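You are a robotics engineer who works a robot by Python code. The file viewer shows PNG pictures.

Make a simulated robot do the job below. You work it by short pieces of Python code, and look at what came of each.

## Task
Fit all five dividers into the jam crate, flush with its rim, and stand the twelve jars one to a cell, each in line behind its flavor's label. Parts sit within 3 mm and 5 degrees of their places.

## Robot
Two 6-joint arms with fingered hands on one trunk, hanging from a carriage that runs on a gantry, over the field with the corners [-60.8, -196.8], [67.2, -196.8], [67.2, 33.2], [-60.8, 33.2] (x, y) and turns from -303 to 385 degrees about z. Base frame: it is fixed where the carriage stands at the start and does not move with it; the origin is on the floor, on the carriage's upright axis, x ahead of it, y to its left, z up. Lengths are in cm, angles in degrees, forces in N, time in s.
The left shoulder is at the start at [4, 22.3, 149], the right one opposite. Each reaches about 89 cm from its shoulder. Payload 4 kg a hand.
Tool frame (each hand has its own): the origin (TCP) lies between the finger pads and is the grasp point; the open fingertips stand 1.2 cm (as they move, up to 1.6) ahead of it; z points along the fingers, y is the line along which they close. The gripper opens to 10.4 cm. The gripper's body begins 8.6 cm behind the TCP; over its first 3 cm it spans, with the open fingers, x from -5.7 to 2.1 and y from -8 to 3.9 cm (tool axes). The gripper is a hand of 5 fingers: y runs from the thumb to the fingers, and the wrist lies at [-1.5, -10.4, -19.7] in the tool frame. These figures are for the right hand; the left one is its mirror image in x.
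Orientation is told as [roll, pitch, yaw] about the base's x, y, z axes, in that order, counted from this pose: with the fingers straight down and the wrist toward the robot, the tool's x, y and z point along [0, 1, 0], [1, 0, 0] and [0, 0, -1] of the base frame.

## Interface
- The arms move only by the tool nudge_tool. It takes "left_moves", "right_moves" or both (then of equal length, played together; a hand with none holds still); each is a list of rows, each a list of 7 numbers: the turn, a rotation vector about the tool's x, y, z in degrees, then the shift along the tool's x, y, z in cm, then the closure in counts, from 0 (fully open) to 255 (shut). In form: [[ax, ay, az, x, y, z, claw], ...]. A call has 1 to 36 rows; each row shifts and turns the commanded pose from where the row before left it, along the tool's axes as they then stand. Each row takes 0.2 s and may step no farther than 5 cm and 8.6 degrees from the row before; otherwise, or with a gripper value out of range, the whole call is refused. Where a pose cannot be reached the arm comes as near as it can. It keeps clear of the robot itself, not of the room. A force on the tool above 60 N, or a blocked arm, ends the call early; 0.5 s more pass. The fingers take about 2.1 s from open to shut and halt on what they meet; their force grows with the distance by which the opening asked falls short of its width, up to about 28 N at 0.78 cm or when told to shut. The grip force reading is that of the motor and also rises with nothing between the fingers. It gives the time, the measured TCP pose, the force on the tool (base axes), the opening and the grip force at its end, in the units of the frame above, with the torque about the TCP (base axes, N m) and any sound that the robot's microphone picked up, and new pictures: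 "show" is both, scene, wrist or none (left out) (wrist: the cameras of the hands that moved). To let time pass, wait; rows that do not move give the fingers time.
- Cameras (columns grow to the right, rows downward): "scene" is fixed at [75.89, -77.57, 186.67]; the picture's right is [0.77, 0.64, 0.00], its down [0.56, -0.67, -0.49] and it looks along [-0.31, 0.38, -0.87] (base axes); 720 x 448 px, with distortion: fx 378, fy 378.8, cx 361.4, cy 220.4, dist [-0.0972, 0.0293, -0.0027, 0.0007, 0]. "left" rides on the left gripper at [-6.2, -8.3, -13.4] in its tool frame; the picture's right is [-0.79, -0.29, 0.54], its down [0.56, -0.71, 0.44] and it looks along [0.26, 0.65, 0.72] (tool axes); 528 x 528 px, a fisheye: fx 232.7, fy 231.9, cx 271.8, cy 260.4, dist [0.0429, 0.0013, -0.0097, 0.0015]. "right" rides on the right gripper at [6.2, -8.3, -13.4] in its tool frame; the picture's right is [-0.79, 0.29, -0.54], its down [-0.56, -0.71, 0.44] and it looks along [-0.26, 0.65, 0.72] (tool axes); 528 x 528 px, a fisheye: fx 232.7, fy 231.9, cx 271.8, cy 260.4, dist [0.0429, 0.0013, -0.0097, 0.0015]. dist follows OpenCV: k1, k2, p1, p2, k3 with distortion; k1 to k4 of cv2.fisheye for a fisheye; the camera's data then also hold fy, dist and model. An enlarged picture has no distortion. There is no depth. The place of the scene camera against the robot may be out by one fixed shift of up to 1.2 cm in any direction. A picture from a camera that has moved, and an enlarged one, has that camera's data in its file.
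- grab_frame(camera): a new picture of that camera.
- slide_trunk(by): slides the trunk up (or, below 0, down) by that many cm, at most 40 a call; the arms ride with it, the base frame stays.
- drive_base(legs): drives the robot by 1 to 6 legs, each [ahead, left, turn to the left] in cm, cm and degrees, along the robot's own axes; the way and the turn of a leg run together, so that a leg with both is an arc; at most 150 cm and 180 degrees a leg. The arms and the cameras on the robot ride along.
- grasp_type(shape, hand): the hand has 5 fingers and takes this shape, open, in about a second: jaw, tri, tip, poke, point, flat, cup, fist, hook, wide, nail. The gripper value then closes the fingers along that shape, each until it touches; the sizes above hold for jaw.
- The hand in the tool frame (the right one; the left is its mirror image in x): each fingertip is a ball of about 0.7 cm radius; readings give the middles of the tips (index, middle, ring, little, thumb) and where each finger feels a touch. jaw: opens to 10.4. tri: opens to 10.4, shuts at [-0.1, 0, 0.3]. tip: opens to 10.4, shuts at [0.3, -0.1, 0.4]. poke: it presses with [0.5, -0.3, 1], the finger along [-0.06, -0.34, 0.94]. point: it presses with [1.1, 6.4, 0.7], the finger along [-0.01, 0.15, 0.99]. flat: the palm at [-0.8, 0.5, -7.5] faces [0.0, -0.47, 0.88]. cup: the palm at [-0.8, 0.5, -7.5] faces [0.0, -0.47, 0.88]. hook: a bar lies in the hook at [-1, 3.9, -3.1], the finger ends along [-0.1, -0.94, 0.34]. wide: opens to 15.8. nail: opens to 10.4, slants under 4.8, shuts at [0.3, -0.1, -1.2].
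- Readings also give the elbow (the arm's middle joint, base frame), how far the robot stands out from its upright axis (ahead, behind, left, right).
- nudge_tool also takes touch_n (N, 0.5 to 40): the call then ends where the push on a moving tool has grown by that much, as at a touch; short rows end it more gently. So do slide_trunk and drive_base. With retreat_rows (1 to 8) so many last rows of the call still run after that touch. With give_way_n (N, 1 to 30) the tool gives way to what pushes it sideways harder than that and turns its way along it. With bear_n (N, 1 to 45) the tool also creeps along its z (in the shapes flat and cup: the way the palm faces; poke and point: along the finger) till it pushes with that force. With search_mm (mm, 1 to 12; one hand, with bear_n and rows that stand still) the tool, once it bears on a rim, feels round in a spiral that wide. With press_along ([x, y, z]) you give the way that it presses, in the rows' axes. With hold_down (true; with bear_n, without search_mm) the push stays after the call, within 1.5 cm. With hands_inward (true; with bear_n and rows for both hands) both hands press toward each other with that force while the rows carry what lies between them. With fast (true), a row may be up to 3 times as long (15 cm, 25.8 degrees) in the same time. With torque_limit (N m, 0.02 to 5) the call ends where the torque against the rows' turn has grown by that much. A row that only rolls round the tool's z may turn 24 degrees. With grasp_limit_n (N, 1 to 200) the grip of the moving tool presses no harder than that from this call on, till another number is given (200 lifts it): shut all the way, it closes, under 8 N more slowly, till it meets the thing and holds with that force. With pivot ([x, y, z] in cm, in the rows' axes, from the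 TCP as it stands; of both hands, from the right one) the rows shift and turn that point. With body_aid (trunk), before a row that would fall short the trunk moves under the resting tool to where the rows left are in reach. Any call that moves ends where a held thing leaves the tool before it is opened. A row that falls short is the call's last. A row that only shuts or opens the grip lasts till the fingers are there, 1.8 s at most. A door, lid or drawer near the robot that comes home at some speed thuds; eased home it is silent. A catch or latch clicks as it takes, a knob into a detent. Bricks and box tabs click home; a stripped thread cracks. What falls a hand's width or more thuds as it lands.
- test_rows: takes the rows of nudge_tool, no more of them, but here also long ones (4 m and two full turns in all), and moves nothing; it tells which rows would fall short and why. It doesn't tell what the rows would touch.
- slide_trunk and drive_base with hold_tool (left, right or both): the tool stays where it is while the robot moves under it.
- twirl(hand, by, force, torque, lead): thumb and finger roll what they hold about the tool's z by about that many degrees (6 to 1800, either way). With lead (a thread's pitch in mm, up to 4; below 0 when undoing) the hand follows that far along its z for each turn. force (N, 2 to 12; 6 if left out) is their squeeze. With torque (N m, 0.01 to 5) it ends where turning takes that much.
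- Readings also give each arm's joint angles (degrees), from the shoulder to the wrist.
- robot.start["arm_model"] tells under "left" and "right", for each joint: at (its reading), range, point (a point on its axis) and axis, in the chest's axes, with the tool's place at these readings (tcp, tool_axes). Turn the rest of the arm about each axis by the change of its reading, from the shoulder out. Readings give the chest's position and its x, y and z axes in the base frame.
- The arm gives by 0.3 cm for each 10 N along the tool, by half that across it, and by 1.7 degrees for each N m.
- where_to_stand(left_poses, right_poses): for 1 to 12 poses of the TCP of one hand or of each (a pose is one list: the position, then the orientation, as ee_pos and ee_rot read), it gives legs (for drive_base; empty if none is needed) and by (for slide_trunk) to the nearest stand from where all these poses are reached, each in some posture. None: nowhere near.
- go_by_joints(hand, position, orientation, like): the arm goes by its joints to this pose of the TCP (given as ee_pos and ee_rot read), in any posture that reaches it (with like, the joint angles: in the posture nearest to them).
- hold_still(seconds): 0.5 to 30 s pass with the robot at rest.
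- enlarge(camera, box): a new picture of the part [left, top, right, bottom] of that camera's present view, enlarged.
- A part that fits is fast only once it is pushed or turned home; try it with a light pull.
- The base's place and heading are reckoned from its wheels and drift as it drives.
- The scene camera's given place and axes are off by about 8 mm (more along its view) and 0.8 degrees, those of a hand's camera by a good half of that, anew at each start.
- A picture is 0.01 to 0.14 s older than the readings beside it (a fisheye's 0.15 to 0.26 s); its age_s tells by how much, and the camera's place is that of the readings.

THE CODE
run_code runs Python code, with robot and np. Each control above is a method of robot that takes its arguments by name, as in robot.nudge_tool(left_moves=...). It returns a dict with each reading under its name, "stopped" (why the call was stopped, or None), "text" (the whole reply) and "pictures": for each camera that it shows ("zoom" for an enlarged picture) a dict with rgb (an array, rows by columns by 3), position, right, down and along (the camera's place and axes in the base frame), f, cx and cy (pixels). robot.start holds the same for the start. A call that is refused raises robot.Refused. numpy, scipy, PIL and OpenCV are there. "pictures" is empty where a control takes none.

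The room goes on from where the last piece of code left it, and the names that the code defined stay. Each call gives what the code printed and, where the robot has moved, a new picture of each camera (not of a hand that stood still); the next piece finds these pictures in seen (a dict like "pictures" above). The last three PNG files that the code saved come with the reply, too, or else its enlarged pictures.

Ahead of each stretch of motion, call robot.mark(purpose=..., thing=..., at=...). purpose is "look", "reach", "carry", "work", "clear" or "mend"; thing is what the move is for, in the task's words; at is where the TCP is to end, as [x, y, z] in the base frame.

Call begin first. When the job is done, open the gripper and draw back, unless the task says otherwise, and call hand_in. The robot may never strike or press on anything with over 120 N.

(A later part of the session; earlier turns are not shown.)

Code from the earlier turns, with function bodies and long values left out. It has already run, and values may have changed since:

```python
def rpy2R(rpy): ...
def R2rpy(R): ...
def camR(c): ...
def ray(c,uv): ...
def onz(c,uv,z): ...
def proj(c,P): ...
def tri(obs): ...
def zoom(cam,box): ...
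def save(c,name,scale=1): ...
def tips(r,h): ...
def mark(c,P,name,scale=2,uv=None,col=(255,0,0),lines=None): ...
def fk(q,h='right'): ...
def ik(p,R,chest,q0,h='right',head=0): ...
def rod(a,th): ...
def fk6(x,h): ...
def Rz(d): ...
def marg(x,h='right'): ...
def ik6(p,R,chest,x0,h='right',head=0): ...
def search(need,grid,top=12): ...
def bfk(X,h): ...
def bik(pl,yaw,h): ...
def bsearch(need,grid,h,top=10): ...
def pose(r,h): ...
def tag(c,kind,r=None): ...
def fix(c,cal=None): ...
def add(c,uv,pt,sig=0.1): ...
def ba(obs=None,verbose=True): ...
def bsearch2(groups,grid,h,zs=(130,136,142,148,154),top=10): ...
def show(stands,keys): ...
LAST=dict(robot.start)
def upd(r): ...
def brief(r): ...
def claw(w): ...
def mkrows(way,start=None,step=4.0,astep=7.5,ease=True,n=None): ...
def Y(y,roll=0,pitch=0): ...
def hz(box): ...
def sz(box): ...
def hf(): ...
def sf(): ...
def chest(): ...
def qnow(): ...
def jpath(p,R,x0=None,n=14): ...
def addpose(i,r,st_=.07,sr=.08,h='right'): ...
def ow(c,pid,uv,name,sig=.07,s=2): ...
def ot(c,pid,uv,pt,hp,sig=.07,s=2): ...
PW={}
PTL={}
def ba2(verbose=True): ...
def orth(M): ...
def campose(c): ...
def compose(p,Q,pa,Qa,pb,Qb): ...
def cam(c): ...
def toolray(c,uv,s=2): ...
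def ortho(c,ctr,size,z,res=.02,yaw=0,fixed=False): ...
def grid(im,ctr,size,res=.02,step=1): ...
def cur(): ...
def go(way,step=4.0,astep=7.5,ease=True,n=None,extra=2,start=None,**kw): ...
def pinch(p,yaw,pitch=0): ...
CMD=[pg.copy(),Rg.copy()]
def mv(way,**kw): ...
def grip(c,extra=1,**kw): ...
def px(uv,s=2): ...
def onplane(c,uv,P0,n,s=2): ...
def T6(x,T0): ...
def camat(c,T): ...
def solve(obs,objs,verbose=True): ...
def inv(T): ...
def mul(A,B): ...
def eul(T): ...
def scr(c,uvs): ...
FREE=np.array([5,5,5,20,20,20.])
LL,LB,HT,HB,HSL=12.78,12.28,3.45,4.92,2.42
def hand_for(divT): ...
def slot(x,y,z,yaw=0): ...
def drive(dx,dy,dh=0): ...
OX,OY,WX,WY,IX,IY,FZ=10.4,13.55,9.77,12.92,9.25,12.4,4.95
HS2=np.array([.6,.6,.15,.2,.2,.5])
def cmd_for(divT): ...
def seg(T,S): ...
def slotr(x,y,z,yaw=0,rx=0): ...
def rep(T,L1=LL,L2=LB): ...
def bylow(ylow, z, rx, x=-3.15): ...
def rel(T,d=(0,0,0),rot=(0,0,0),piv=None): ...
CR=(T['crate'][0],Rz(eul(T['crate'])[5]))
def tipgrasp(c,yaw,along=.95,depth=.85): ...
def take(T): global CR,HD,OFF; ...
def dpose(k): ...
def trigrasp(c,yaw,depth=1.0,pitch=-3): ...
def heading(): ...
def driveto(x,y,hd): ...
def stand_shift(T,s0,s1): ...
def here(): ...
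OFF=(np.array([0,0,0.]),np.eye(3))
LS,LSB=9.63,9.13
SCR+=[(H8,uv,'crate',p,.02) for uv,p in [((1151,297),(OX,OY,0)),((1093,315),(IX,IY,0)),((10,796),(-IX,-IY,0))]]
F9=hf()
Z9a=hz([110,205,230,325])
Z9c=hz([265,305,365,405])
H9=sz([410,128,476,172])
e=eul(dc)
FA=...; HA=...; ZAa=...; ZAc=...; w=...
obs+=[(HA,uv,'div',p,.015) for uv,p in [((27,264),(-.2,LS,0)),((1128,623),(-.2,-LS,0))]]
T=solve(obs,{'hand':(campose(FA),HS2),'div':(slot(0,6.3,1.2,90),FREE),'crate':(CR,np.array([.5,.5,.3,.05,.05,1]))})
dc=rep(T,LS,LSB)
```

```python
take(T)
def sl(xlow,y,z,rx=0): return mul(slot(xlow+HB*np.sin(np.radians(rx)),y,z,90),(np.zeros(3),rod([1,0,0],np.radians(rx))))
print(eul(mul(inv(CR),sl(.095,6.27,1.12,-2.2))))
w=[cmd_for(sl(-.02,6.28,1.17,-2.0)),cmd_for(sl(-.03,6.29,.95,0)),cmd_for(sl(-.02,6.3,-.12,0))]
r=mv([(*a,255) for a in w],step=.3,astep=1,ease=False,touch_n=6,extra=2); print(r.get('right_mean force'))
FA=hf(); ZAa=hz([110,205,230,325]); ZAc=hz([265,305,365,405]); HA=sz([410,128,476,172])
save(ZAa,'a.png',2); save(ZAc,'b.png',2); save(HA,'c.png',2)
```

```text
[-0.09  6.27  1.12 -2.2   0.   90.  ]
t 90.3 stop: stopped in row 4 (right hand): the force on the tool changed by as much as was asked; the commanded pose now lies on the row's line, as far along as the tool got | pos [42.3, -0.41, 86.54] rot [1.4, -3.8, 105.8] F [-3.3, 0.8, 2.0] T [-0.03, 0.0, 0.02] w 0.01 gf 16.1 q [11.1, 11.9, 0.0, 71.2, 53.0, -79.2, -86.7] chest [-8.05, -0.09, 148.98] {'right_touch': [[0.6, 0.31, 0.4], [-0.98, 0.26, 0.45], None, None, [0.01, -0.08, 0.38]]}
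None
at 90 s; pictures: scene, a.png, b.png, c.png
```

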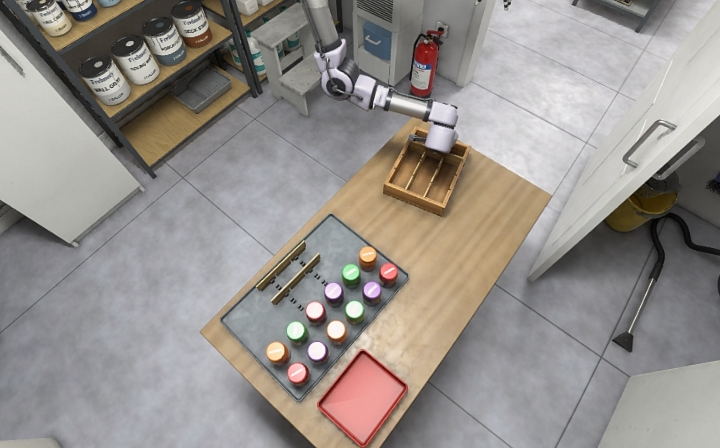

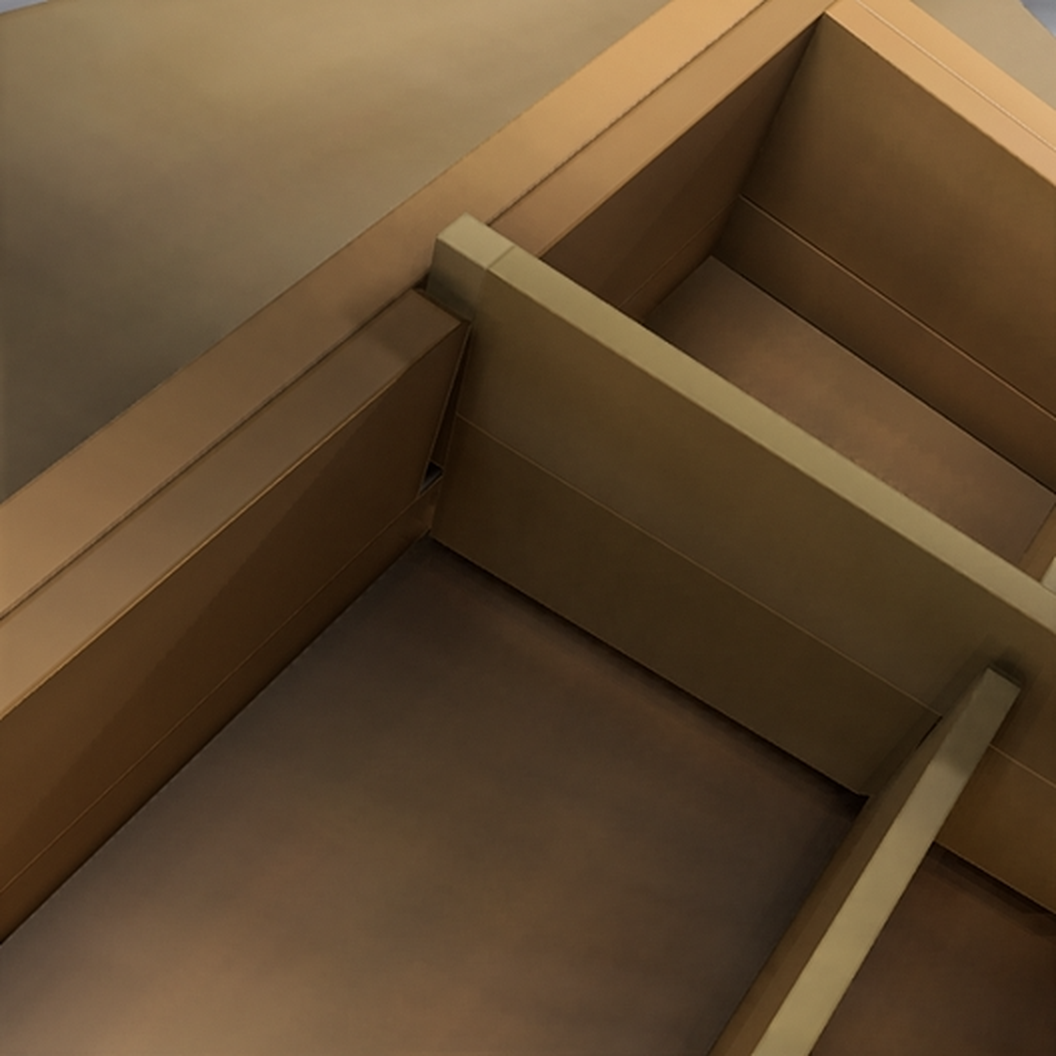

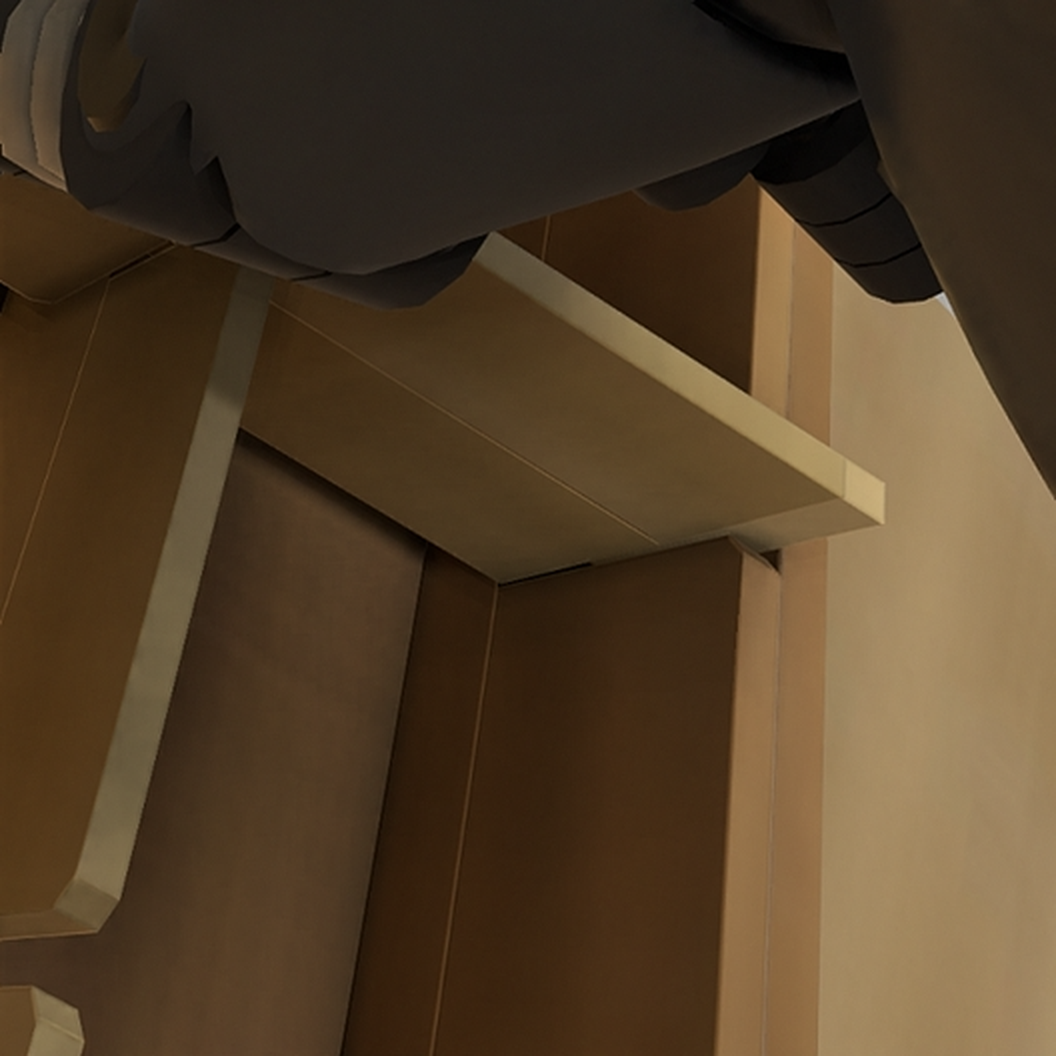

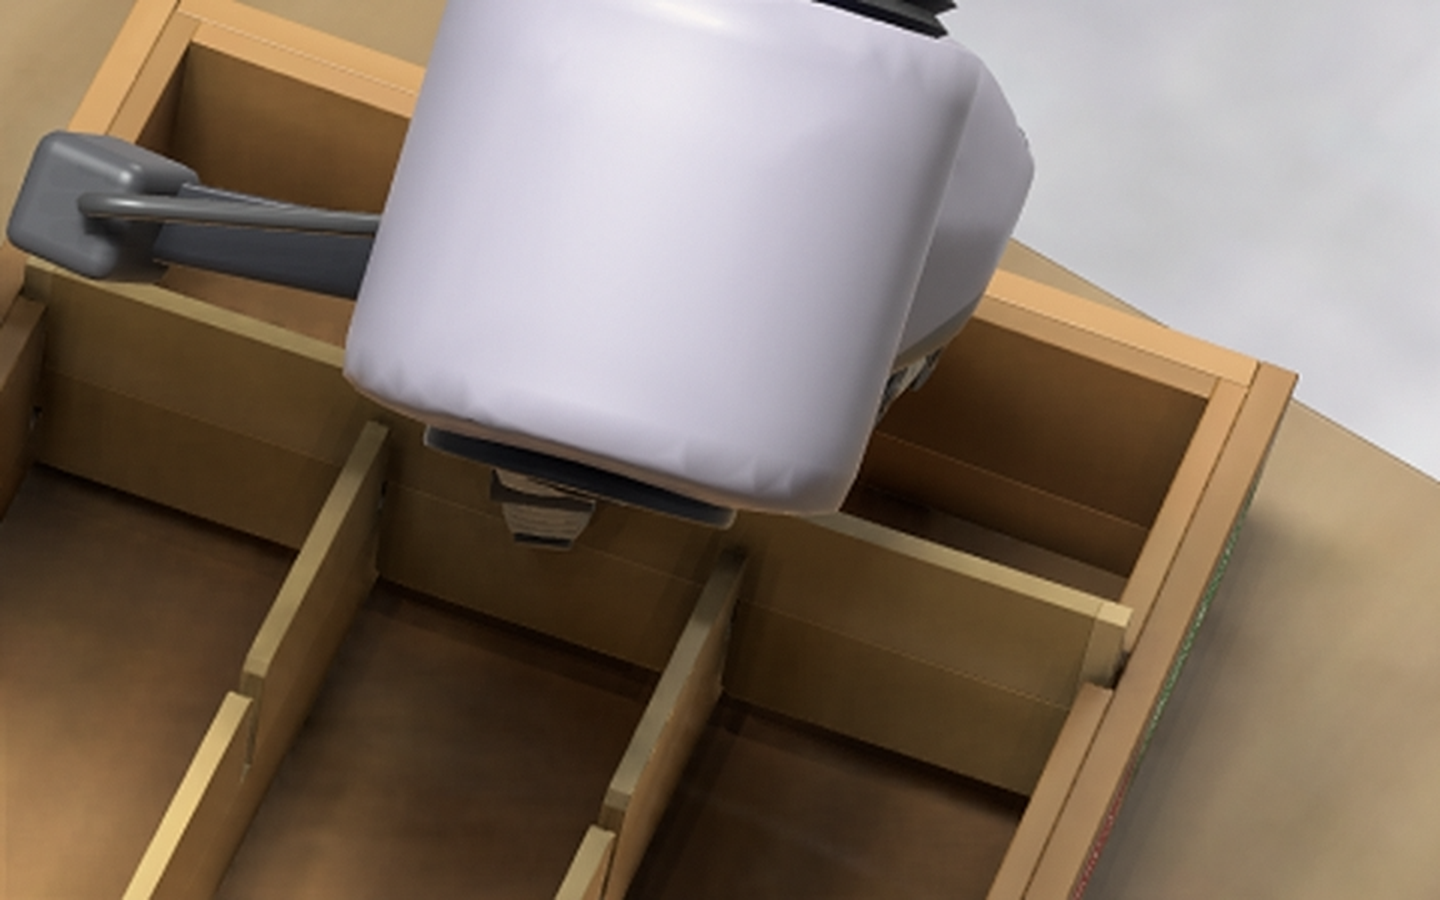

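```python
robot.mark(purpose='mend',thing='short divider',at=[42.1,-.4,86.9])
a=rel(CMD,(-.06,0,.2)); b=rel(CMD,(-.14,0,.38))
r=mv([(*a,255),(*b,255)],step=.2,ease=False,extra=3); print(r.get('right_mean force'))
FA=hf(); ZAa=hz([110,205,230,325]); ZAc=hz([265,305,365,405]); HA=sz([410,128,476,172])
save(ZAa,'a.png',2); save(ZAc,'b.png',2); save(HA,'c.png',2)
```

```text
t 91.5 stop: None | pos [42.18, -0.49, 87.03] rot [1.4, -3.7, 105.7] F [1.1, 0.9, 0.6] T [-0.01, -0.03, 0.01] w 0.01 gf 16.4 q [10.6, 12.0, 0.0, 72.6, 52.9, -79.7, -85.9] chest [-8.02, -0.08, 148.98] {'right_touch': [[0.66, 0.28, 0.43], [-1.05, 0.17, 0.4], None, None, [-0.05, 0.0, 0.34]]}
[0.92, 0.45, -0.43]
at 92 s; pictures: scene, right, a.png, b.png, c.png
```

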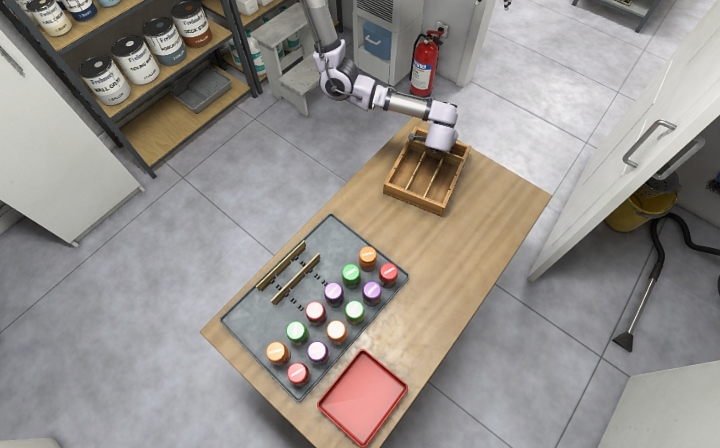

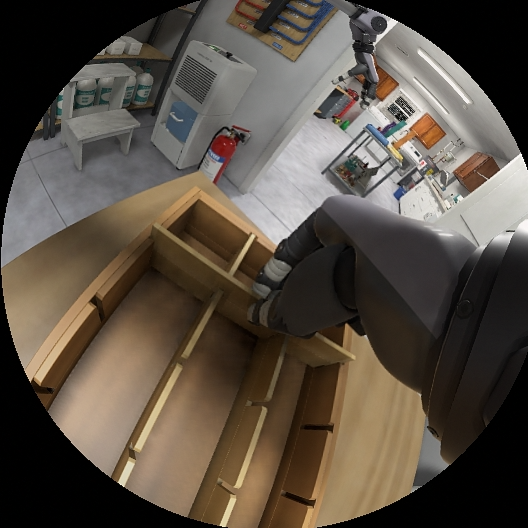

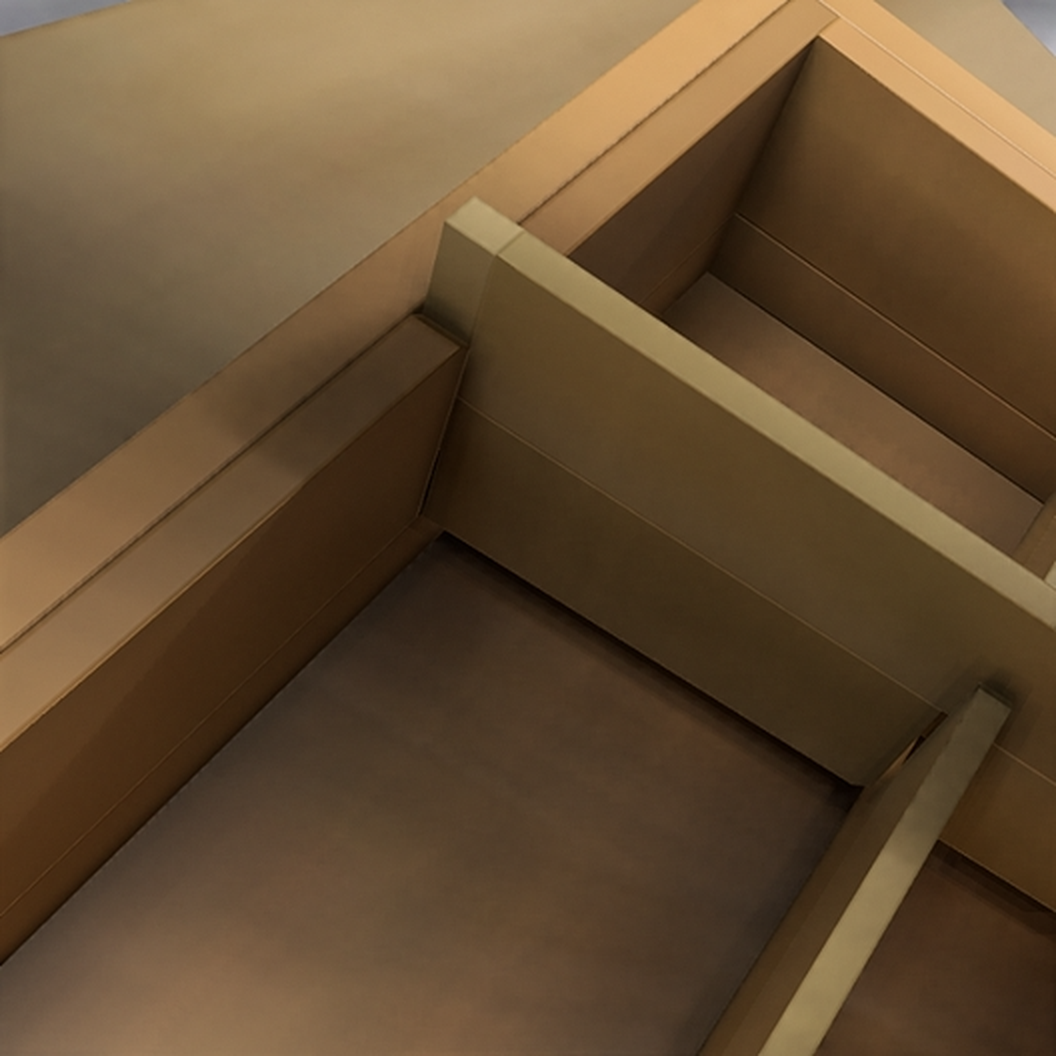

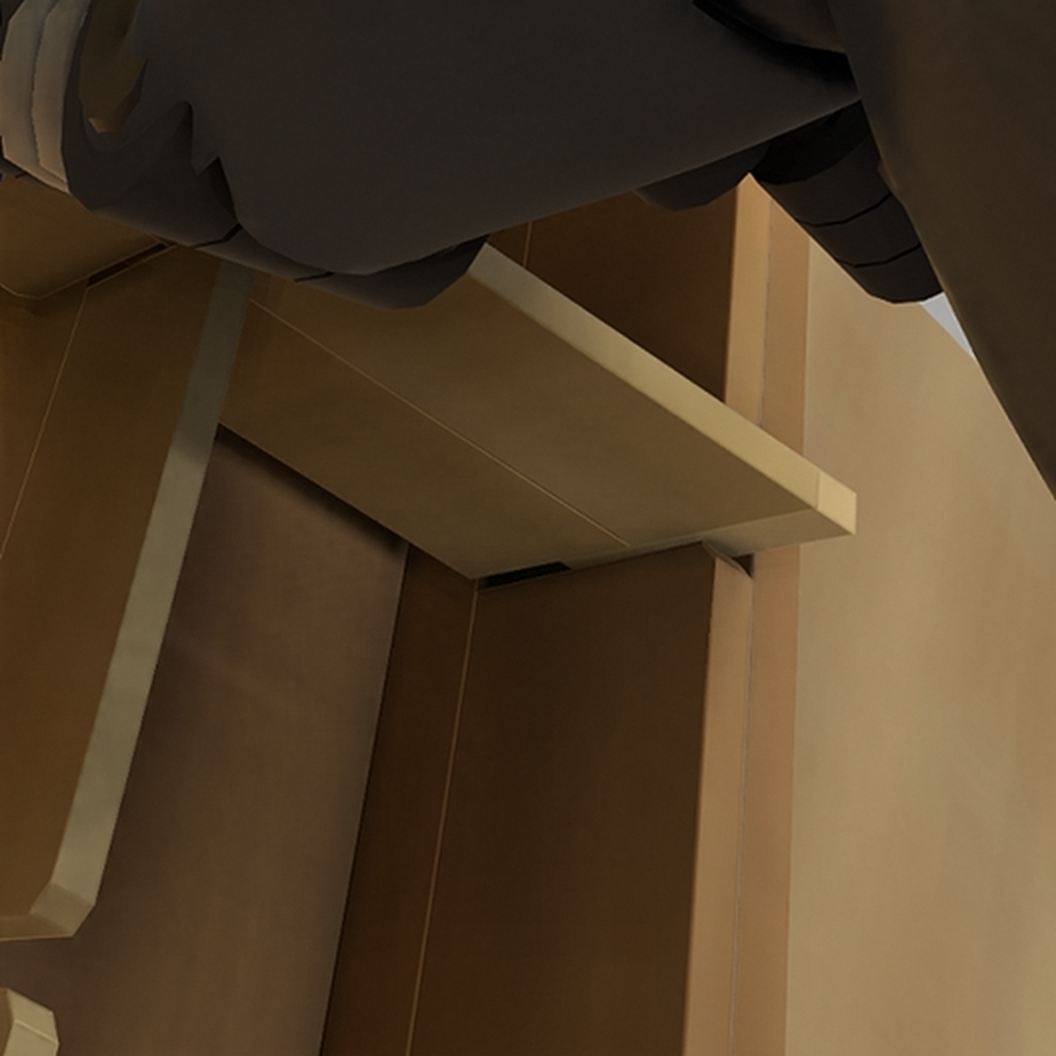

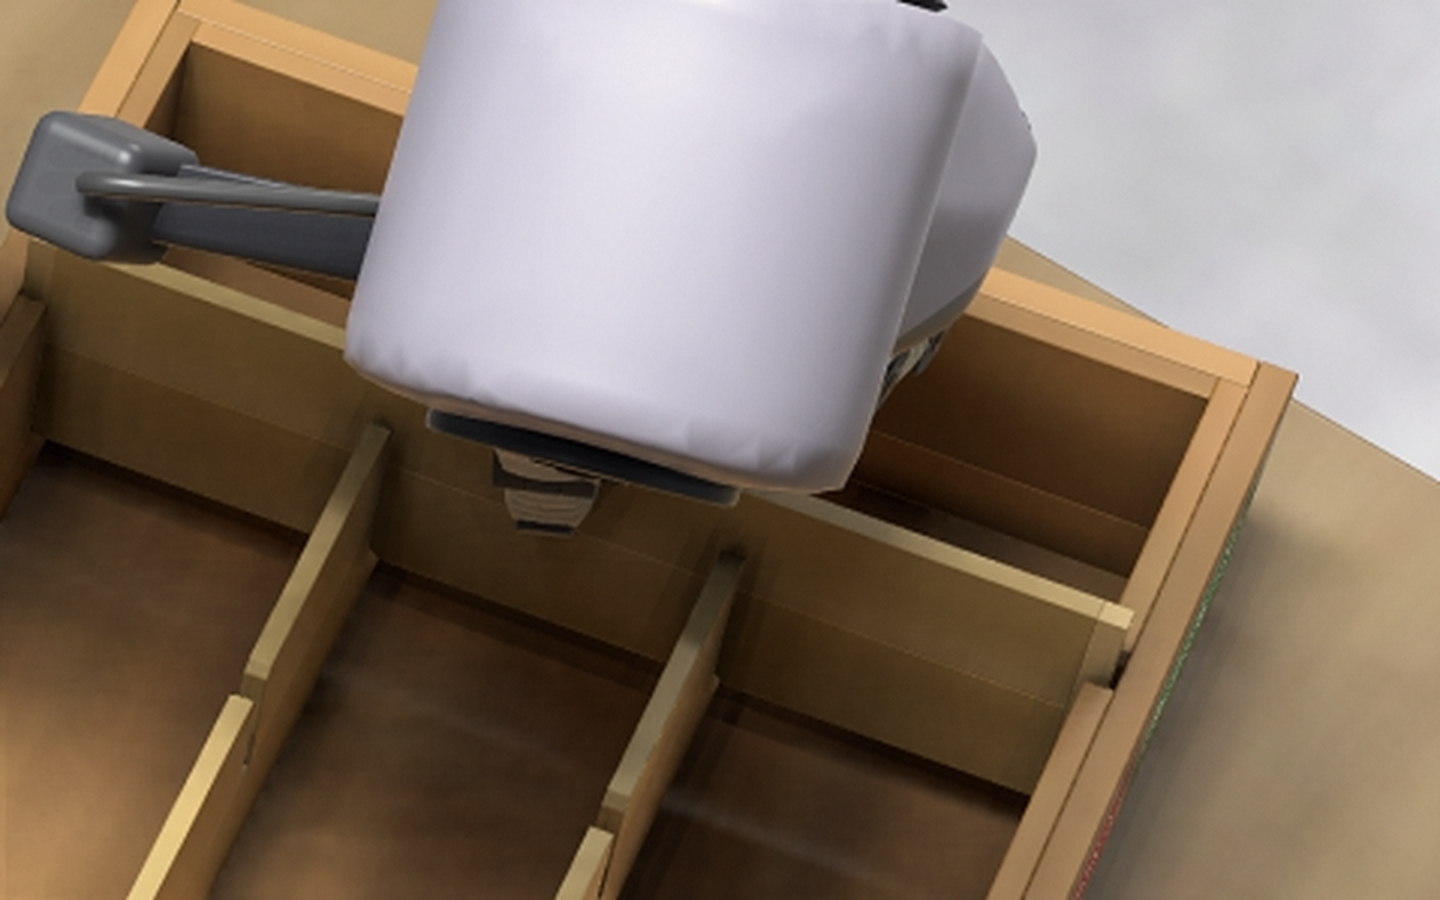

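```python
obs=[(ZAa,uv,'crate',p,.05) for uv,p in [((706,272),(-IX,IY,-FZ)),((819,36),(-IX,IY,0)),((409,315),(-WX,5.86,0)),((463,348),(-IX,6.03,-.17))]]+SCR
obs+=[(ZAc,uv,'crate',p,.06) for uv,p in [((477,590),(IX,6.03,-HT)),((714,555),(IX,5.86,0)),((751,577),(WX,5.86,0))]]
obs+=[(HA,uv,'crate',p,.015) for uv,p in [((1299,375),(OX,OY,0)),((1207,400),(IX,IY,0)),((190,42),(-IX,IY,0))]]
obs+=[(ZAa,uv,'div',p,.05) for uv,p in [((444,220),(-.2,LS,0)),((474,196),(.2,LS,0)),((498,254),(-.2,LSB,0)),((457,398),(-.2,LSB,-HSL)),((422,516),(-.2,LSB,-HB))]]
obs+=[(ZAc,uv,'div',p,.05) for uv,p in [((855,534),(-.2,-LS,0)),((856,493),(.2,-LS,0)),((629,545),(-.2,-LSB,-HSL)),((471,579),(-.2,-LSB,-HB))]]
obs+=[(HA,uv,'div',p,.015) for uv,p in [((1127,629),(-.2,-LS,0))]]
T=solve(obs,{'hand':(campose(FA),HS2),'div':(slot(0,6.3,1.5,90),FREE),'crate':(CR,np.array([.5,.5,.3,.05,.05,1]))})
dc=rep(T,LS,LSB)
lo=dc[0]+dc[1]@[0,-LSB,-HB]
if lo[0]<9.15:
    robot.mark(purpose='work',thing='short divider',at=list(slot(0,6.3,-.6)[0]))
    b=rel(CMD,(0.0,0,-eul(dc)[2]-.12))
    r=mv([(*b,255)],step=.3,ease=False,touch_n=6,extra=2); print(r.get('right_mean force'))
    ZAa=hz([110,205,230,325]); ZAc=hz([265,305,365,405]); HA=sz([410,128,476,172])
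    save(ZAa,'a.png',2); save(ZAc,'b.png',2); save(HA,'c.png',2)
```

```text
res cm [0.03 0.05 0.01 0.03 0.03 0.03 0.03 0.02 0.02 0.04 0.08 0.11 0.03 0.05 0.05 0.05 0.04 0.03 0.03 0.01 0.08 0.07 0.02 0.02 0.03 0.06 0.03 0.02 0.02
 0.02 0.02 0.02 0.01 0.01 0.03 0.   0.03]
hand [42.31 -0.33 87.04] [  1.36  -3.97 105.73]
div [42.31 -0.31 87.76] [  0.18  -1.04 103.43]
crate [43.77 -6.28 86.27] [ 0.01  0.02 13.24]
div in crate [-0.05  6.15  1.49  0.15 -1.03 90.19] tabs [-9.69  6.18 -1.93] [ 9.57  6.24 -1.98] low [-9.19  6.2  -3.4 ] [ 9.07  6.27 -3.45]
t 93.3 stop: None | pos [42.23, -0.37, 85.56] rot [1.6, -3.6, 105.6] F [0.7, 0.3, 5.0] T [0.0, -0.03, 0.02] w 0.01 gf 15.6 q [12.0, 11.5, 0.0, 68.1, 52.7, -78.1, -88.2] chest [-8.01, -0.08, 148.99] {'right_touch': [[0.64, 0.33, 0.44], [-0.99, 0.19, 0.44], None, None, [-0.04, -0.05, 0.41]]}
[1.01, 0.86, 5.21]
at 93 s; pictures: scene, right, a.png, b.png, c.png
```

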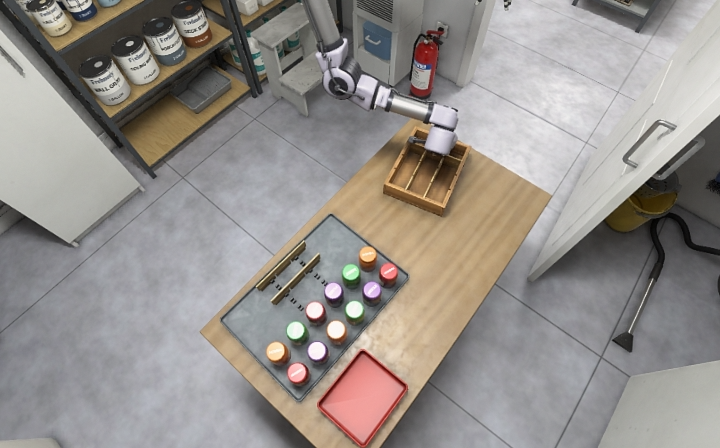

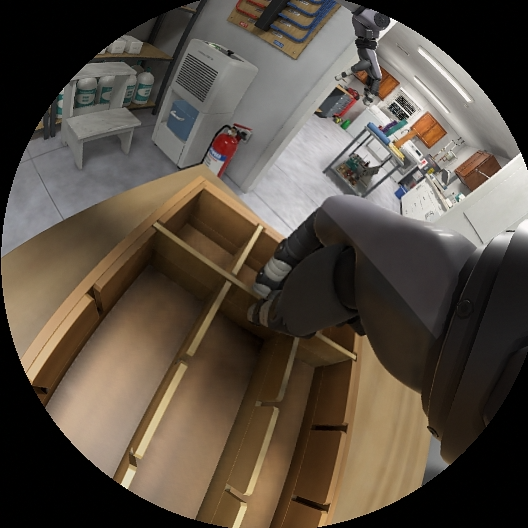

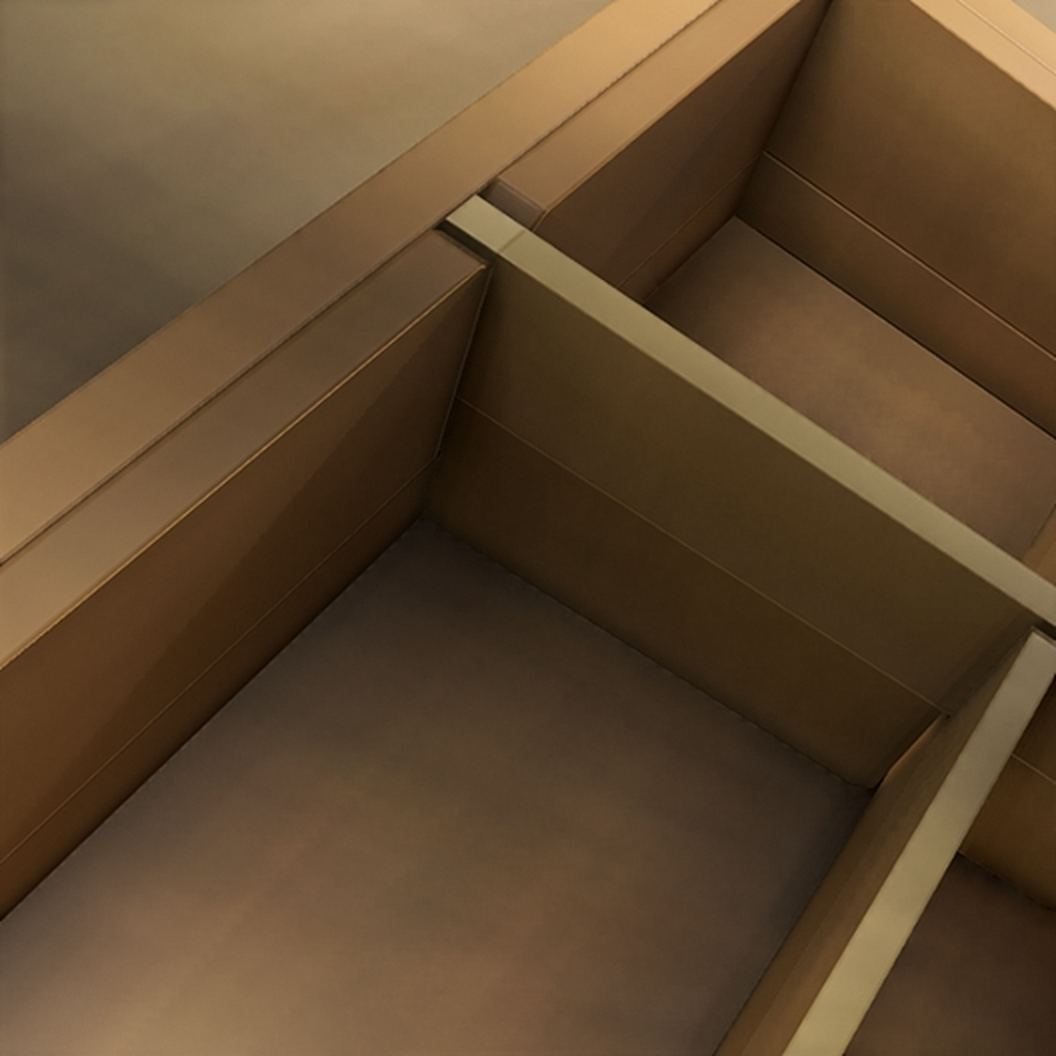

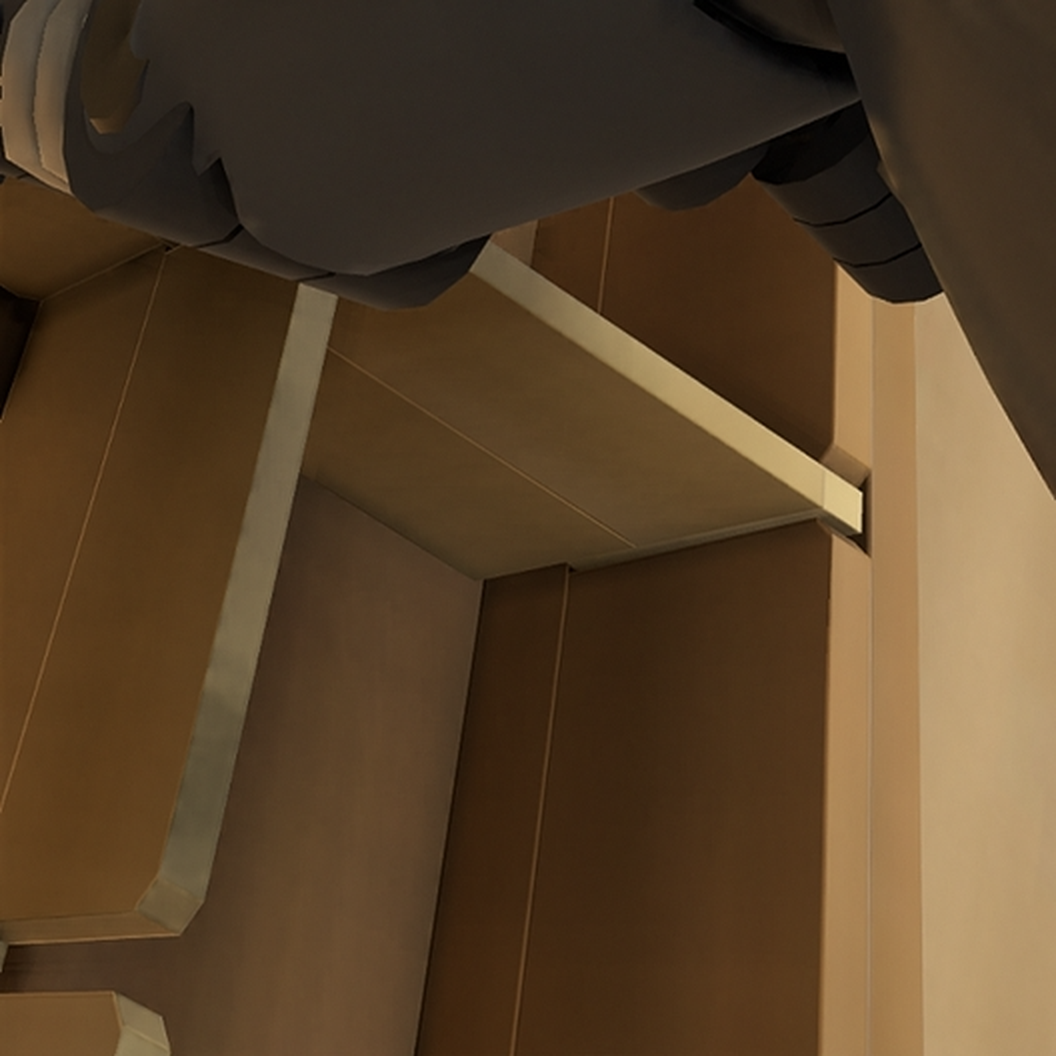

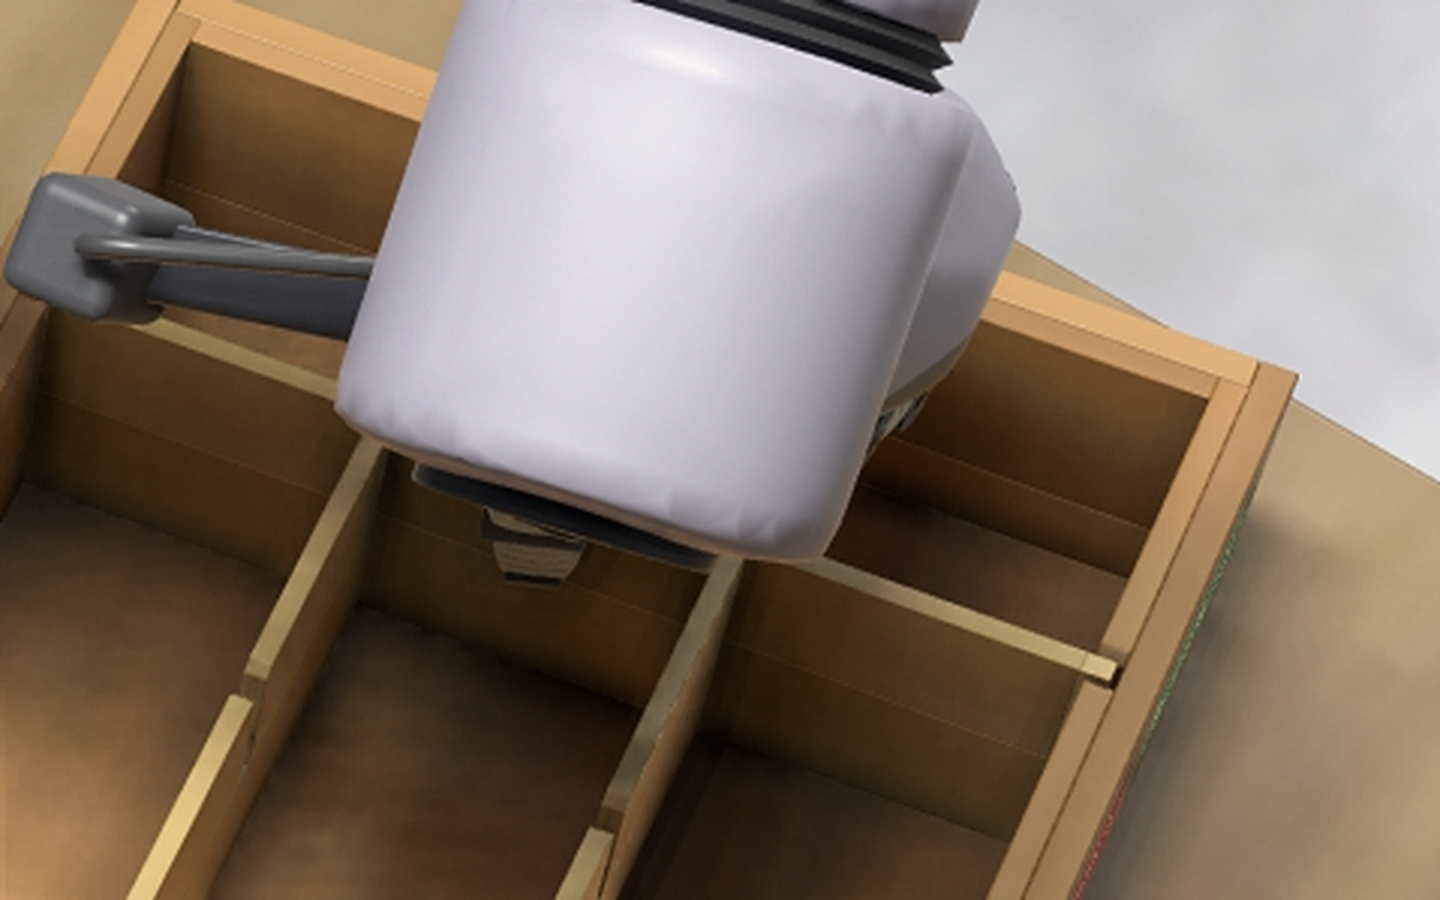

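```python
TS=(-8,-21,0); CS=(-8,0,30)
def to_divider(k):
    g=trigrasp(*dpose(k))
    robot.mark(purpose='clear',thing='short divider',at=list(CMD[0]+[0,0,4]))
    r=grip(claw(1.5),extra=0)
    robot.mark(purpose='reach',thing='short divider',at=list(g[0]))
    hv=stand_shift((g[0]+[0,0,8.5],g[1]),here(),TS)
    r=mv([(CMD[0]+[0,0,3.5],CMD[1],claw(1.5)),(*hv,claw(1.5))],step=3,extra=0)
    r=driveto(*TS)
    r=mv([(g[0]+[0,0,4.0],g[1],claw(1.5))],step=2,extra=3)
    return g
g=to_divider('d3')
FB=hf(); ZBa=hz([100,200,260,360]); ZBc=hz([220,290,370,440]); HB_=sz([245,225,345,310])
mark(cam(ZBa),[PW['d3p'],PW['d1p']],'a.png'); mark(cam(ZBc),[PW['d3m'],PW['d1m']],'b.png'); mark(cam(HB_),[LAST['right_ee_pos']+rpy2R(LAST['right_ee_rot'])@PTL['scr%d'%j] for j in range(4)],'c.png')
```

```text
t 95.7 stop: None | pos [42.23, -0.37, 85.56] rot [1.7, -3.6, 105.6] F [-0.2, -0.7, 0.0] T [-0.02, -0.03, -0.02] w 1.69 gf 0.0 q [12.1, 11.4, 0.0, 68.1, 52.6, -78.2, -88.2] chest [-8.03, -0.09, 148.98] {}
t 98.7 stop: None | pos [50.89, -14.69, 93.58] rot [0.1, -3.0, 26.5] F [-0.3, -1.6, 0.2] T [0.0, 0.02, 0.01] w 1.69 gf 0.0 q [-9.5, 24.0, 0.0, 95.5, 19.2, -45.7, 7.0] chest [-8.03, -0.08, 148.98] {}
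t 100.8 stop: None | pos [36.0, -62.43, 93.64] rot [-0.1, -3.0, -3.0] F [-0.5, 0.7, -0.9] T [-0.02, 0.03, -0.02] w 1.69 gf 0.2 q [-9.5, 24.0, 0.0, 95.5, 19.2, -45.7, 6.9] chest [-8.01, -20.8, 149.02] {}
cmd [ 36.1  -62.44  93.62] [-0.01 -3.   -2.57]
t 102.8 stop: None | pos [36.26, -62.33, 89.01] rot [-0.1, -3.0, -3.0] F [-0.7, -0.3, -0.9] T [0.0, -0.01, -0.01] w 1.69 gf 0.0 q [-6.5, 20.2, 0.0, 85.6, 19.2, -39.3, 1.8] chest [-8.01, -20.85, 149.02] {}
at 103 s; pictures: scene, right, left, a.png, b.png, c.png
```

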